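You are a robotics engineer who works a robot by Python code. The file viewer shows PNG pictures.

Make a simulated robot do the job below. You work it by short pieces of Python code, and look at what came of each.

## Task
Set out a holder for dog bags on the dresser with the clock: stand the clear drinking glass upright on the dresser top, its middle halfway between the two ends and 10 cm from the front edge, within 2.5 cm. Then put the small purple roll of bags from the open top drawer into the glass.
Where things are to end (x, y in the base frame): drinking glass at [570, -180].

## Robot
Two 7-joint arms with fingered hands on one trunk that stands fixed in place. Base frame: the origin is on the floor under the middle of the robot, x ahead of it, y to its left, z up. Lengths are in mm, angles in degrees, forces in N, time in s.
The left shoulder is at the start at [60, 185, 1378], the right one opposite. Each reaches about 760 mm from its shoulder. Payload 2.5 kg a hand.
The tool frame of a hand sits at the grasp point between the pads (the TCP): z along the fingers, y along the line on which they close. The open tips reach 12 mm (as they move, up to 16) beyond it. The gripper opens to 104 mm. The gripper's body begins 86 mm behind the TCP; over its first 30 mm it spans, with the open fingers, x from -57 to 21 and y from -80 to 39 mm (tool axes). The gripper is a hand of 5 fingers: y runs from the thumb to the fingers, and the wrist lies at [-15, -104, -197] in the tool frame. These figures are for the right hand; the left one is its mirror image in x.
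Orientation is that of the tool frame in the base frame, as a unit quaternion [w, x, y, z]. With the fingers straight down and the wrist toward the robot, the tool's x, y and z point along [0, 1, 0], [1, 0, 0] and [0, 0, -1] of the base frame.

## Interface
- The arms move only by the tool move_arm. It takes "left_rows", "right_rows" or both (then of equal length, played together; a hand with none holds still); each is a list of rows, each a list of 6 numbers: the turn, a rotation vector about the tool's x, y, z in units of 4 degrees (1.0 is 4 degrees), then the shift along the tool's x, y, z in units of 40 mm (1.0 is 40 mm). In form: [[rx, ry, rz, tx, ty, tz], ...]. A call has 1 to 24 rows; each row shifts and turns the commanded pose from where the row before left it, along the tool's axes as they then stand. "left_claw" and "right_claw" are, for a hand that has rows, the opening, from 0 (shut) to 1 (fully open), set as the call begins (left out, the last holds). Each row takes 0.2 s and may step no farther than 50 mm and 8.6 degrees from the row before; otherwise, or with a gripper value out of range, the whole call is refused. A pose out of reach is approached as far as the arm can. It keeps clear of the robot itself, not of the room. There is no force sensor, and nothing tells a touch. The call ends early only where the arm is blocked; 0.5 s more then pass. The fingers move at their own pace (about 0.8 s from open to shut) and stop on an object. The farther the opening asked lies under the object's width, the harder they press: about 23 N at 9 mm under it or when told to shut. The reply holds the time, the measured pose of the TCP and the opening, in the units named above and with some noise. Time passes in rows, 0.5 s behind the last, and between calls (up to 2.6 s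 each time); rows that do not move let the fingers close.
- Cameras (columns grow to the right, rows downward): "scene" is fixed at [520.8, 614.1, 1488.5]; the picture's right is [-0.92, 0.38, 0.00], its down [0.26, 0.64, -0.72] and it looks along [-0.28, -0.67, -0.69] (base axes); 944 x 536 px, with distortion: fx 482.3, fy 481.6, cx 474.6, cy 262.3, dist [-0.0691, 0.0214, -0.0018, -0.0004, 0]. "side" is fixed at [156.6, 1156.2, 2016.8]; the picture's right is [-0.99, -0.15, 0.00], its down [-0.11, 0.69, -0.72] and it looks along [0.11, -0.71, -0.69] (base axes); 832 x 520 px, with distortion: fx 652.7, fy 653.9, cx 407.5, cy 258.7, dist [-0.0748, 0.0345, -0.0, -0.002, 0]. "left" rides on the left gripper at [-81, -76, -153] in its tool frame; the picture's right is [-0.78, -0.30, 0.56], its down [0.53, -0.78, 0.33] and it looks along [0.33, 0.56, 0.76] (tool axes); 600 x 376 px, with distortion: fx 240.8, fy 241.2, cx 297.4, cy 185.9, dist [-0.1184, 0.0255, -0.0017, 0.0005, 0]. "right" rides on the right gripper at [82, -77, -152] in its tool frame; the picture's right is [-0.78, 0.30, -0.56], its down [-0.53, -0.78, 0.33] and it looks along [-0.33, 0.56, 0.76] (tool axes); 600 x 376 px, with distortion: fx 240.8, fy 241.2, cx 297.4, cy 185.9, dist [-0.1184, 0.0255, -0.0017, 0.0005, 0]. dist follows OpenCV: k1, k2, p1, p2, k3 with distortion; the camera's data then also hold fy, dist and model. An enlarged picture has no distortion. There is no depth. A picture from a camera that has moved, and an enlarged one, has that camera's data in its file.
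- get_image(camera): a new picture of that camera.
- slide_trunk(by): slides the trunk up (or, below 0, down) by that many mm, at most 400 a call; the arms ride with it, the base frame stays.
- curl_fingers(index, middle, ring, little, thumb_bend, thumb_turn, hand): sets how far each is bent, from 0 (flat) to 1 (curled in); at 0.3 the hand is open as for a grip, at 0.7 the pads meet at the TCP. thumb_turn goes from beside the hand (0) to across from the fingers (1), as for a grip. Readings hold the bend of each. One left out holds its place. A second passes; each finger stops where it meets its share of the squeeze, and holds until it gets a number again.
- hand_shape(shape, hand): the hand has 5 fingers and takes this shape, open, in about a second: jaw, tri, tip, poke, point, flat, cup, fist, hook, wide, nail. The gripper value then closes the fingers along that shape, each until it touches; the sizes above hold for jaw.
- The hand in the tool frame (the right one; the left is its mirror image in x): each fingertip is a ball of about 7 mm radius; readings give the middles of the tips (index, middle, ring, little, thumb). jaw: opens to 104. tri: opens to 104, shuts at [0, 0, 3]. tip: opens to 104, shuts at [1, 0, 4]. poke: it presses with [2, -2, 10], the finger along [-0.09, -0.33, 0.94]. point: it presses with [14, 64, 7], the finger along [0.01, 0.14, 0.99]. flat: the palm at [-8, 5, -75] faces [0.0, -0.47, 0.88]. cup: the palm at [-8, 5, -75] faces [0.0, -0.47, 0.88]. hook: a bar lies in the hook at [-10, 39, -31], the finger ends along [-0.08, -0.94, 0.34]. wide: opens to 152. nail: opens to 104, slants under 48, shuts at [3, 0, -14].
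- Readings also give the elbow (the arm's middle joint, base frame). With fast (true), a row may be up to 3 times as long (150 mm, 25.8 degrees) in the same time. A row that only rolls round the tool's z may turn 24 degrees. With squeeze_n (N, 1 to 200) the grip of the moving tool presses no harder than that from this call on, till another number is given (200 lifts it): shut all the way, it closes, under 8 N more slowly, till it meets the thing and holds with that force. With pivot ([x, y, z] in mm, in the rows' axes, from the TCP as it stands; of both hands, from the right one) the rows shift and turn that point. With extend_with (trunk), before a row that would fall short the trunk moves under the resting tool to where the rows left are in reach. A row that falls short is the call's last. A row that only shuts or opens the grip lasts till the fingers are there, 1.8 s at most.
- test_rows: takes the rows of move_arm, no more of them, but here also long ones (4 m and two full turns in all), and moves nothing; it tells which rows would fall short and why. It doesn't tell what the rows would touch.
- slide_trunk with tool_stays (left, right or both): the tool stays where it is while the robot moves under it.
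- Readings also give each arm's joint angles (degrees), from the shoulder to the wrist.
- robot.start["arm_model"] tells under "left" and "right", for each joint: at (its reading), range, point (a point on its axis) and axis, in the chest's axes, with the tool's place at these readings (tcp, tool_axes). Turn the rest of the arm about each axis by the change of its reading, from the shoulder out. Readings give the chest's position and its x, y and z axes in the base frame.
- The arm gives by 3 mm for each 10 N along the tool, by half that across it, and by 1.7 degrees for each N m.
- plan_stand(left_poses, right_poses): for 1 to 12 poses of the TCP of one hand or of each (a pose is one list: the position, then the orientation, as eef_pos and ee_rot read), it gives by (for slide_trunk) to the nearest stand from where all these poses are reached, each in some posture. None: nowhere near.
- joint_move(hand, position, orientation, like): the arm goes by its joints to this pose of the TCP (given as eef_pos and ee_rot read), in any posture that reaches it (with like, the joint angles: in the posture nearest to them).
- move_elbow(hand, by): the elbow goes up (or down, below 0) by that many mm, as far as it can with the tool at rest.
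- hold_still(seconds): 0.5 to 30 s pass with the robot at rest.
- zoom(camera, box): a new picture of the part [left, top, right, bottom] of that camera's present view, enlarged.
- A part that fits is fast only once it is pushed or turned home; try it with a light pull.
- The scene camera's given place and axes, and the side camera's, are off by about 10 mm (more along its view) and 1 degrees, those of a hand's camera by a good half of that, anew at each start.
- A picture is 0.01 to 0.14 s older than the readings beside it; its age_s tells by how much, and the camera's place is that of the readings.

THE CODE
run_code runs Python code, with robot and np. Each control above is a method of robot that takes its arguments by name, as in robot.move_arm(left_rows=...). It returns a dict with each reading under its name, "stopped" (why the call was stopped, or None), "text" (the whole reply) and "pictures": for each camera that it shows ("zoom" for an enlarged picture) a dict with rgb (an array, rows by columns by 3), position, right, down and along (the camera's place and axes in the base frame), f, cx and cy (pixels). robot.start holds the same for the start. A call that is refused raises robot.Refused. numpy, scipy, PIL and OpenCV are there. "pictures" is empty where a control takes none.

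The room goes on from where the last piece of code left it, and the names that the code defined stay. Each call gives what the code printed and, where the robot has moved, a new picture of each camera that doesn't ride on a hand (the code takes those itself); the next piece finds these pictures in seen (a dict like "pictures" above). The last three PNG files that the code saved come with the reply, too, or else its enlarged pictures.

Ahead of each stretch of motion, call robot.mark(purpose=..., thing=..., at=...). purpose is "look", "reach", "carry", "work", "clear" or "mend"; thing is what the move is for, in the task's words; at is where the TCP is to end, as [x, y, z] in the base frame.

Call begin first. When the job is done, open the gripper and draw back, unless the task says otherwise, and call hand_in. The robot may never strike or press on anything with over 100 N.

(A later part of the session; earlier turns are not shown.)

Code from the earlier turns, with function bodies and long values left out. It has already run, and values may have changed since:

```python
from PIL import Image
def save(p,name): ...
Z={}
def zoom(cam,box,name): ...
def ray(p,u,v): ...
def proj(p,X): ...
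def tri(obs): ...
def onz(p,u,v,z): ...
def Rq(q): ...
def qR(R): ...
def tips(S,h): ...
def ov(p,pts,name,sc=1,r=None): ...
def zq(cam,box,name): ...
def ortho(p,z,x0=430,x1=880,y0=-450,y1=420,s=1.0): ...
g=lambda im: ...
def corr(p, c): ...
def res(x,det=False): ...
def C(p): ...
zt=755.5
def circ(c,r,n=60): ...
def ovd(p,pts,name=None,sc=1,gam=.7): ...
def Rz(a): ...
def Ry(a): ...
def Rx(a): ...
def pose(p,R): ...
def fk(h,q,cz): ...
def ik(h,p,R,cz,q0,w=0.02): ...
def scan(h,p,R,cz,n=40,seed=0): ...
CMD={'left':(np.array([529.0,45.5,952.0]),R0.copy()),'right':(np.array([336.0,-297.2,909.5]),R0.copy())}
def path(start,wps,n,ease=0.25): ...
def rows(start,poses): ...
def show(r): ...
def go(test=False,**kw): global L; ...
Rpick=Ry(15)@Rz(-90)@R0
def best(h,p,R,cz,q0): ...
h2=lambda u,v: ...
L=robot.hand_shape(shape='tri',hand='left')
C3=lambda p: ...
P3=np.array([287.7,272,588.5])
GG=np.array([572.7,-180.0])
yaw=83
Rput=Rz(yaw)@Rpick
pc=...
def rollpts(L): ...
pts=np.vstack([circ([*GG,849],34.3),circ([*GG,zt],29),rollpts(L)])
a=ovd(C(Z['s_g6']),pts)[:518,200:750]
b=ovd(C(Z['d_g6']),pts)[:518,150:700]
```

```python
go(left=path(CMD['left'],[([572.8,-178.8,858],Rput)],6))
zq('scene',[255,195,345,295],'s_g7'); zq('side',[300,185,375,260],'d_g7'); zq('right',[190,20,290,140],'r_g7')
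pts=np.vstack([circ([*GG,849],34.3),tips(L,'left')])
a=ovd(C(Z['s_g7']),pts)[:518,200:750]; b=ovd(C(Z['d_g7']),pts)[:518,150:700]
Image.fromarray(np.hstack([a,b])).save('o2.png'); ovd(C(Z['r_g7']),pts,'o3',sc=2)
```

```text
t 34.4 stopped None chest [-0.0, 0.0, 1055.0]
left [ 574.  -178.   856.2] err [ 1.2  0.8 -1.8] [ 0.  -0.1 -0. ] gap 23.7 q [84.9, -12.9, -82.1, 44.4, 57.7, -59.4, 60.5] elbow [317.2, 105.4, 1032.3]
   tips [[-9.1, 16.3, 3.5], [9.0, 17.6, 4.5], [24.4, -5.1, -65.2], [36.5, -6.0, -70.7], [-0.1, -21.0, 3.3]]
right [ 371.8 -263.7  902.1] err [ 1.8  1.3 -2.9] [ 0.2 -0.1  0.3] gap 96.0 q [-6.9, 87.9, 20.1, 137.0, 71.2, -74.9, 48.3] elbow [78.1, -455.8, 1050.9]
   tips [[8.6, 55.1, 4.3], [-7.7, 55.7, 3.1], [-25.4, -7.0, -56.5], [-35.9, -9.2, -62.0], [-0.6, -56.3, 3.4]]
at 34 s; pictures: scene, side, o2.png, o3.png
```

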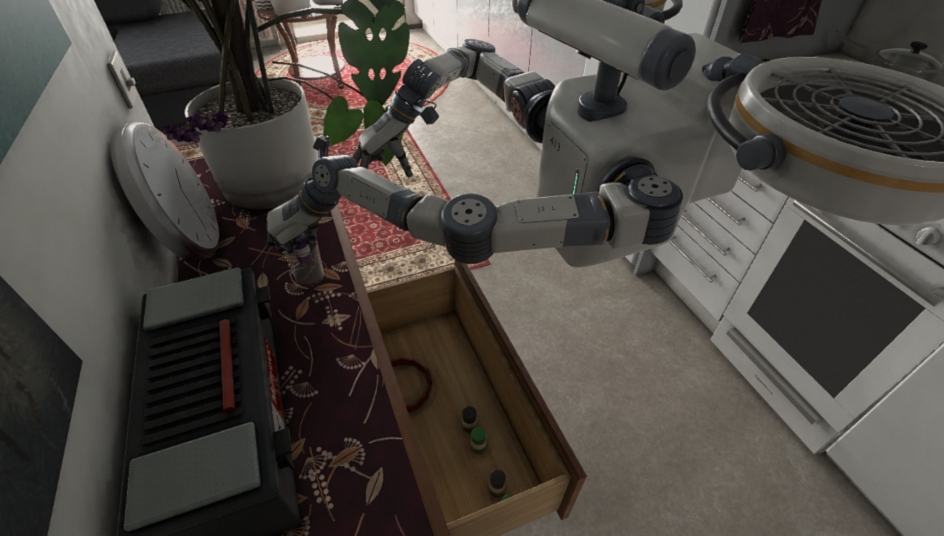

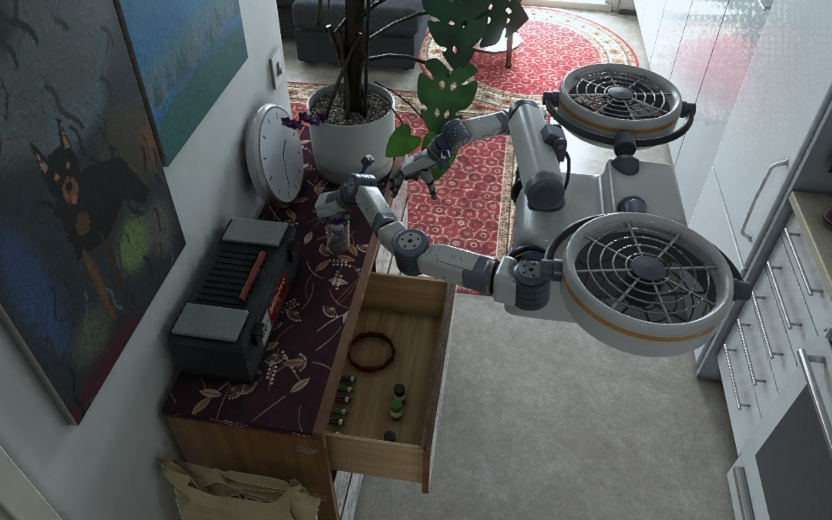

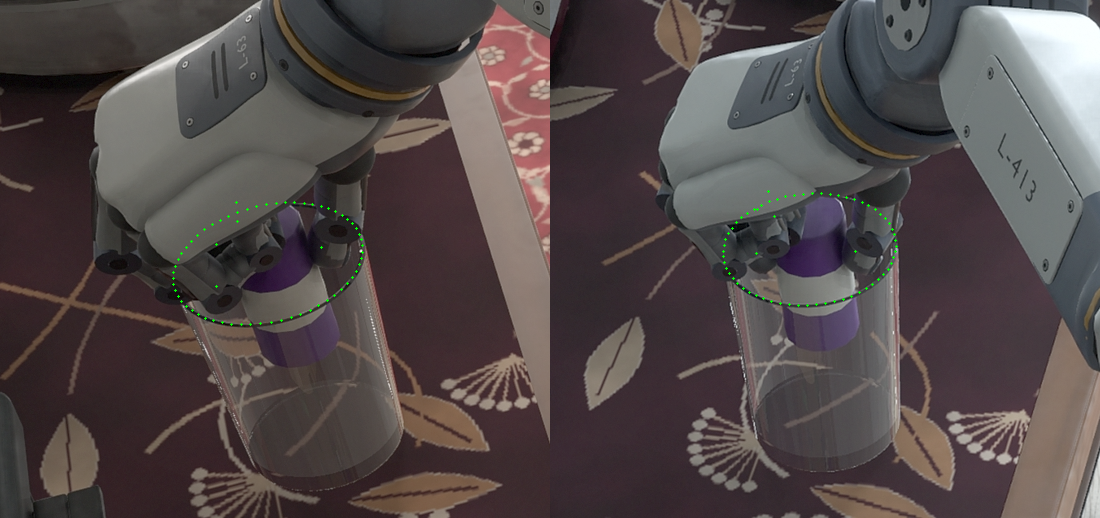

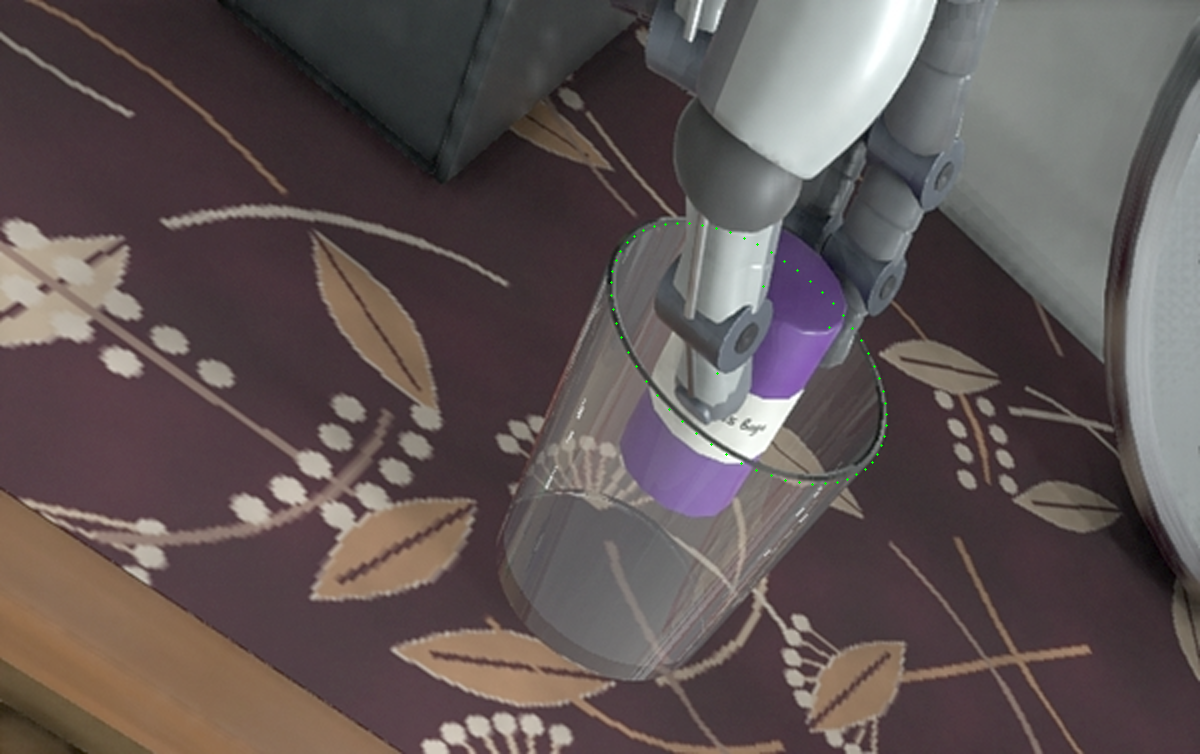

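```python
robot.mark(purpose='clear',thing='small purple roll of bags',at=[450,-10,940])
go(left=[CMD['left']]*4+path(CMD['left'],[([571,-177,900],Rput)],4),left_claw=0.32)
zq('scene',[255,195,345,295],'s_g8'); zq('side',[300,185,375,260],'d_g8'); zq('right',[190,20,290,140],'r_g8')
pts=np.vstack([circ([*GG,849],34.3)])
a=ovd(C(Z['s_g8']),pts)[:518,200:750]; b=ovd(C(Z['d_g8']),pts)[:518,150:700]
Image.fromarray(np.hstack([a,b])).save('o2.png'); ovd(C(Z['r_g8']),pts,'o3',sc=1.5)
```

```text
t 37.3 stopped None chest [0.3, 1.2, 1058.4]
left [ 570.9 -176.7  899.8] err [-0.1  0.3 -0.2] [ 0.  -0.1 -0. ] gap 31.9 q [90.4, -12.0, -82.6, 45.8, 62.9, -62.2, 60.3] elbow [319.1, 110.7, 1062.6]
   tips [[-8.7, 23.1, 4.1], [8.9, 24.2, 3.9], [23.8, -6.7, -56.5], [37.4, -8.0, -64.3], [0.4, -24.8, 3.3]]
right [ 370.6 -265.   902.4] err [ 0.6  0.  -2.6] [ 0.1 -0.1  0.2] gap 96.0 q [-7.3, 87.4, 19.7, 137.2, 70.2, -74.7, 48.3] elbow [79.7, -455.9, 1050.8]
   tips [[8.6, 55.1, 4.3], [-7.7, 55.7, 3.1], [-25.4, -7.0, -56.5], [-35.9, -9.2, -62.0], [-0.6, -56.3, 3.4]]
at 37 s; pictures: scene, side, o2.png, o3.png
```

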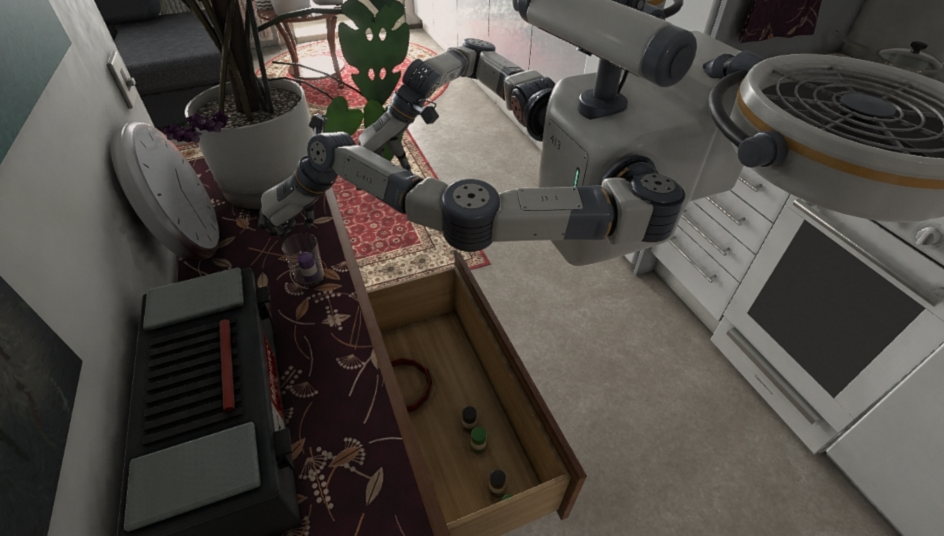

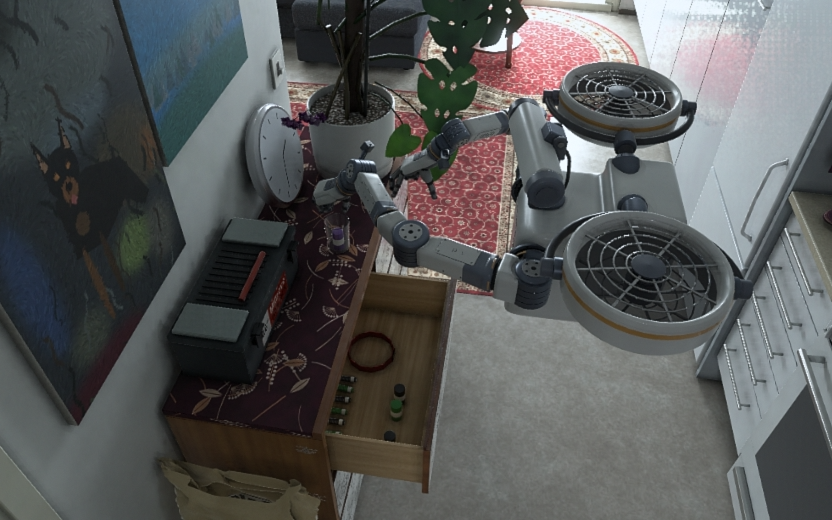

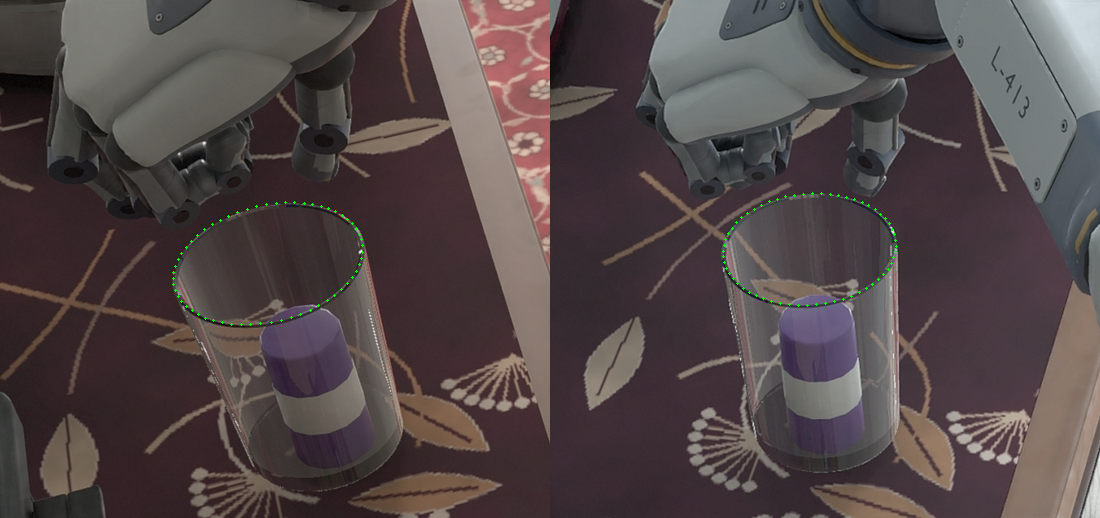

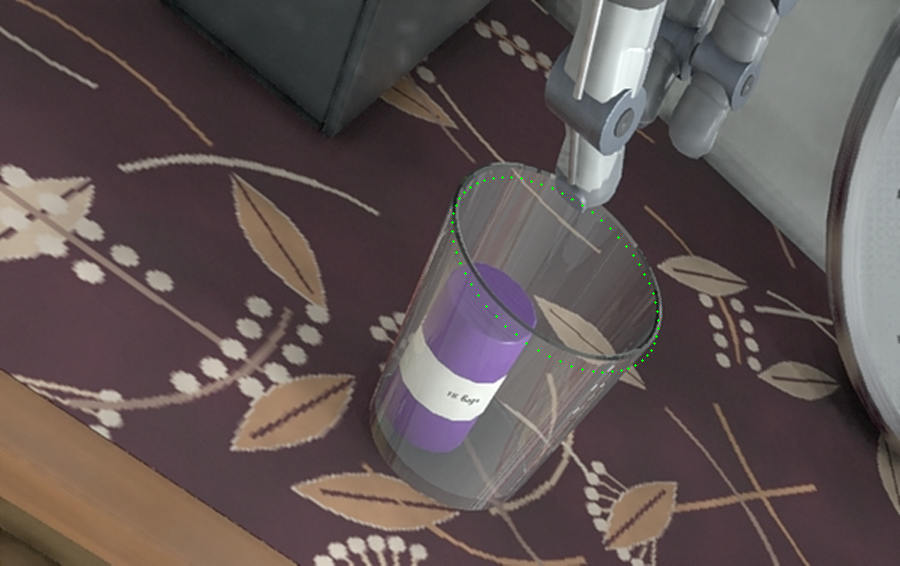

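```python
pb=path(CMD['left'],[([535,-125,930],Rz(-5)@Rput),([450,-10,940],Rz(-15)@Rput)],9)
t=robot.test_rows(left_rows=rows(CMD['left'],pb))['text']; print(t)
if t.startswith('every'):
    go(left=pb,left_claw=1.0)
    zq('scene',[255,205,345,300],'s_g9'); zq('right',[190,20,290,140],'r_g9'); zq('scene',[360,330,600,536],'s_dr9')
    pts=np.vstack([circ([*GG,849],34.3),circ([*GG,zt],29)])
    ovd(C(Z['s_g9']),pts,'o1'); ovd(C(Z['r_g9']),pts,'o2',sc=1.5)
    Image.fromarray(np.hstack([np.asarray(Z['s_drawer']['rgb'])[:,200:760],np.asarray(Z['s_dr9']['rgb'])[:,200:760]]).astype(np.uint8)).save('o3.png')
```

```text
every row is in reach
left fingertips at the last pose, as now bent (base frame): [[468.0, -28.0, 938.0], [476.0, -12.0, 933.0], [458.0, 27.0, 987.0], [463.0, 41.0, 991.0], [427.0, -1.0, 936.0]]
t 39.5 stopped None chest [0.7, 0.3, 1048.5]
left [449.2 -10.5 940.8] err [-0.8 -0.5  0.8] [-0.3 -0.2  0.2] gap 103.6 q [93.2, 36.1, -77.1, 109.5, 75.3, -69.8, 59.3] elbow [288.8, 327.7, 1061.4]
   tips [[-9.4, 59.3, 2.4], [8.5, 59.4, 3.6], [24.1, -6.7, -55.0], [35.8, -8.5, -61.7], [-0.6, -60.1, 1.5]]
right [ 370.5 -264.9  902.4] err [ 0.5  0.1 -2.6] [ 0.2 -0.1  0.2] gap 96.0 q [-6.2, 88.9, 20.7, 136.7, 72.8, -75.2, 48.2] elbow [79.4, -453.0, 1045.1]
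   tips [[8.6, 55.1, 4.3], [-7.7, 55.7, 3.1], [-25.4, -7.0, -56.5], [-35.9, -9.2, -62.0], [-0.6, -56.3, 3.4]]
at 40 s; pictures: scene, side, o1.png, o2.png, o3.png
```

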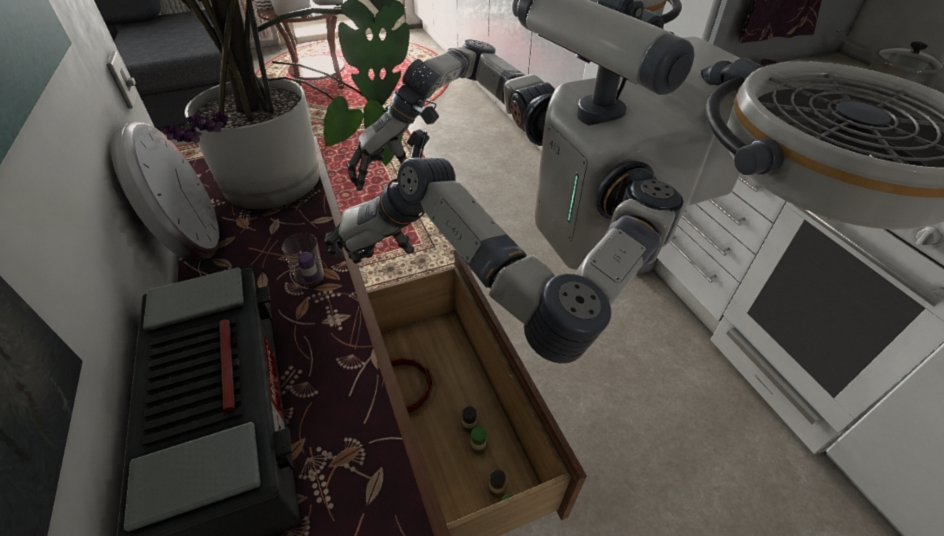

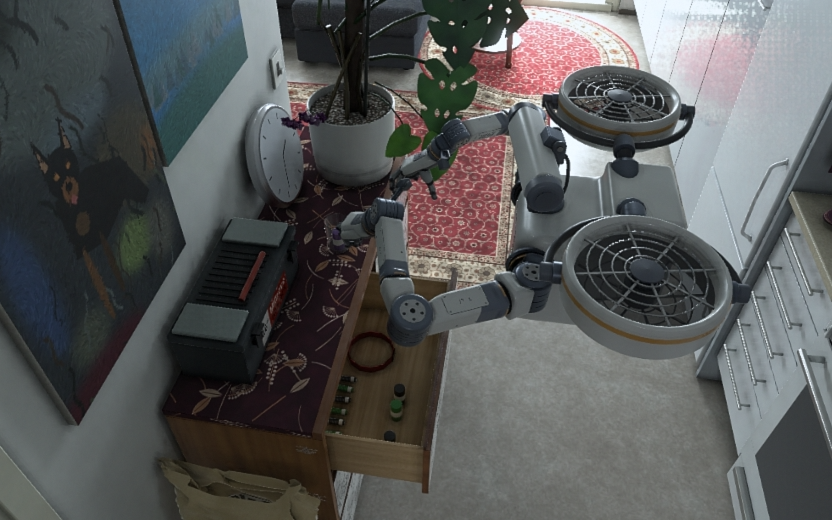

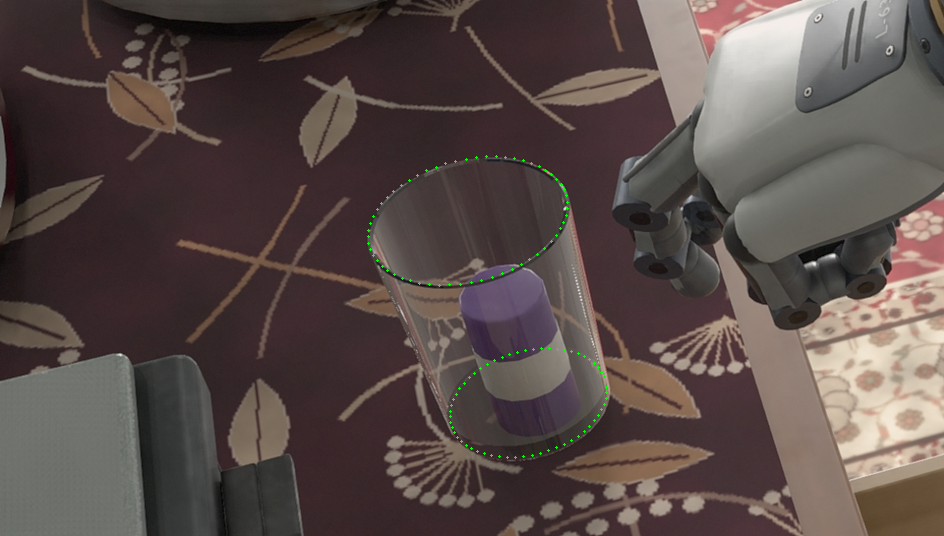

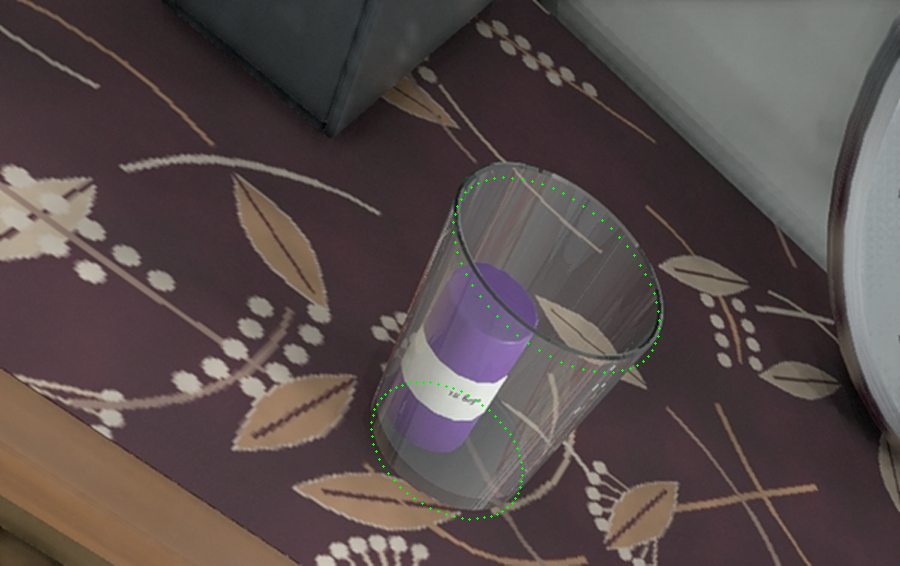

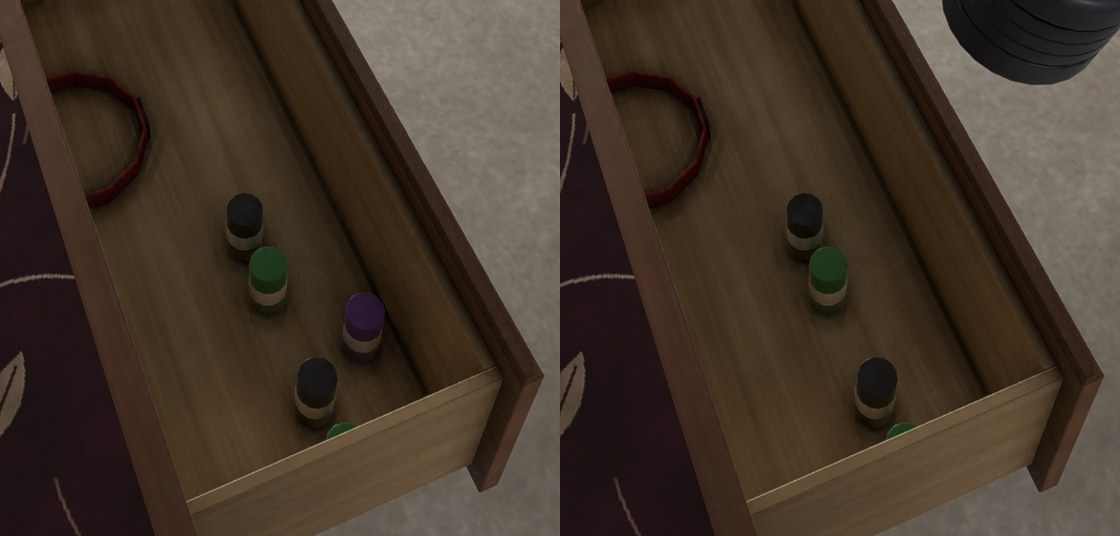

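Request:
hand_in()

```text
Handed in.
```

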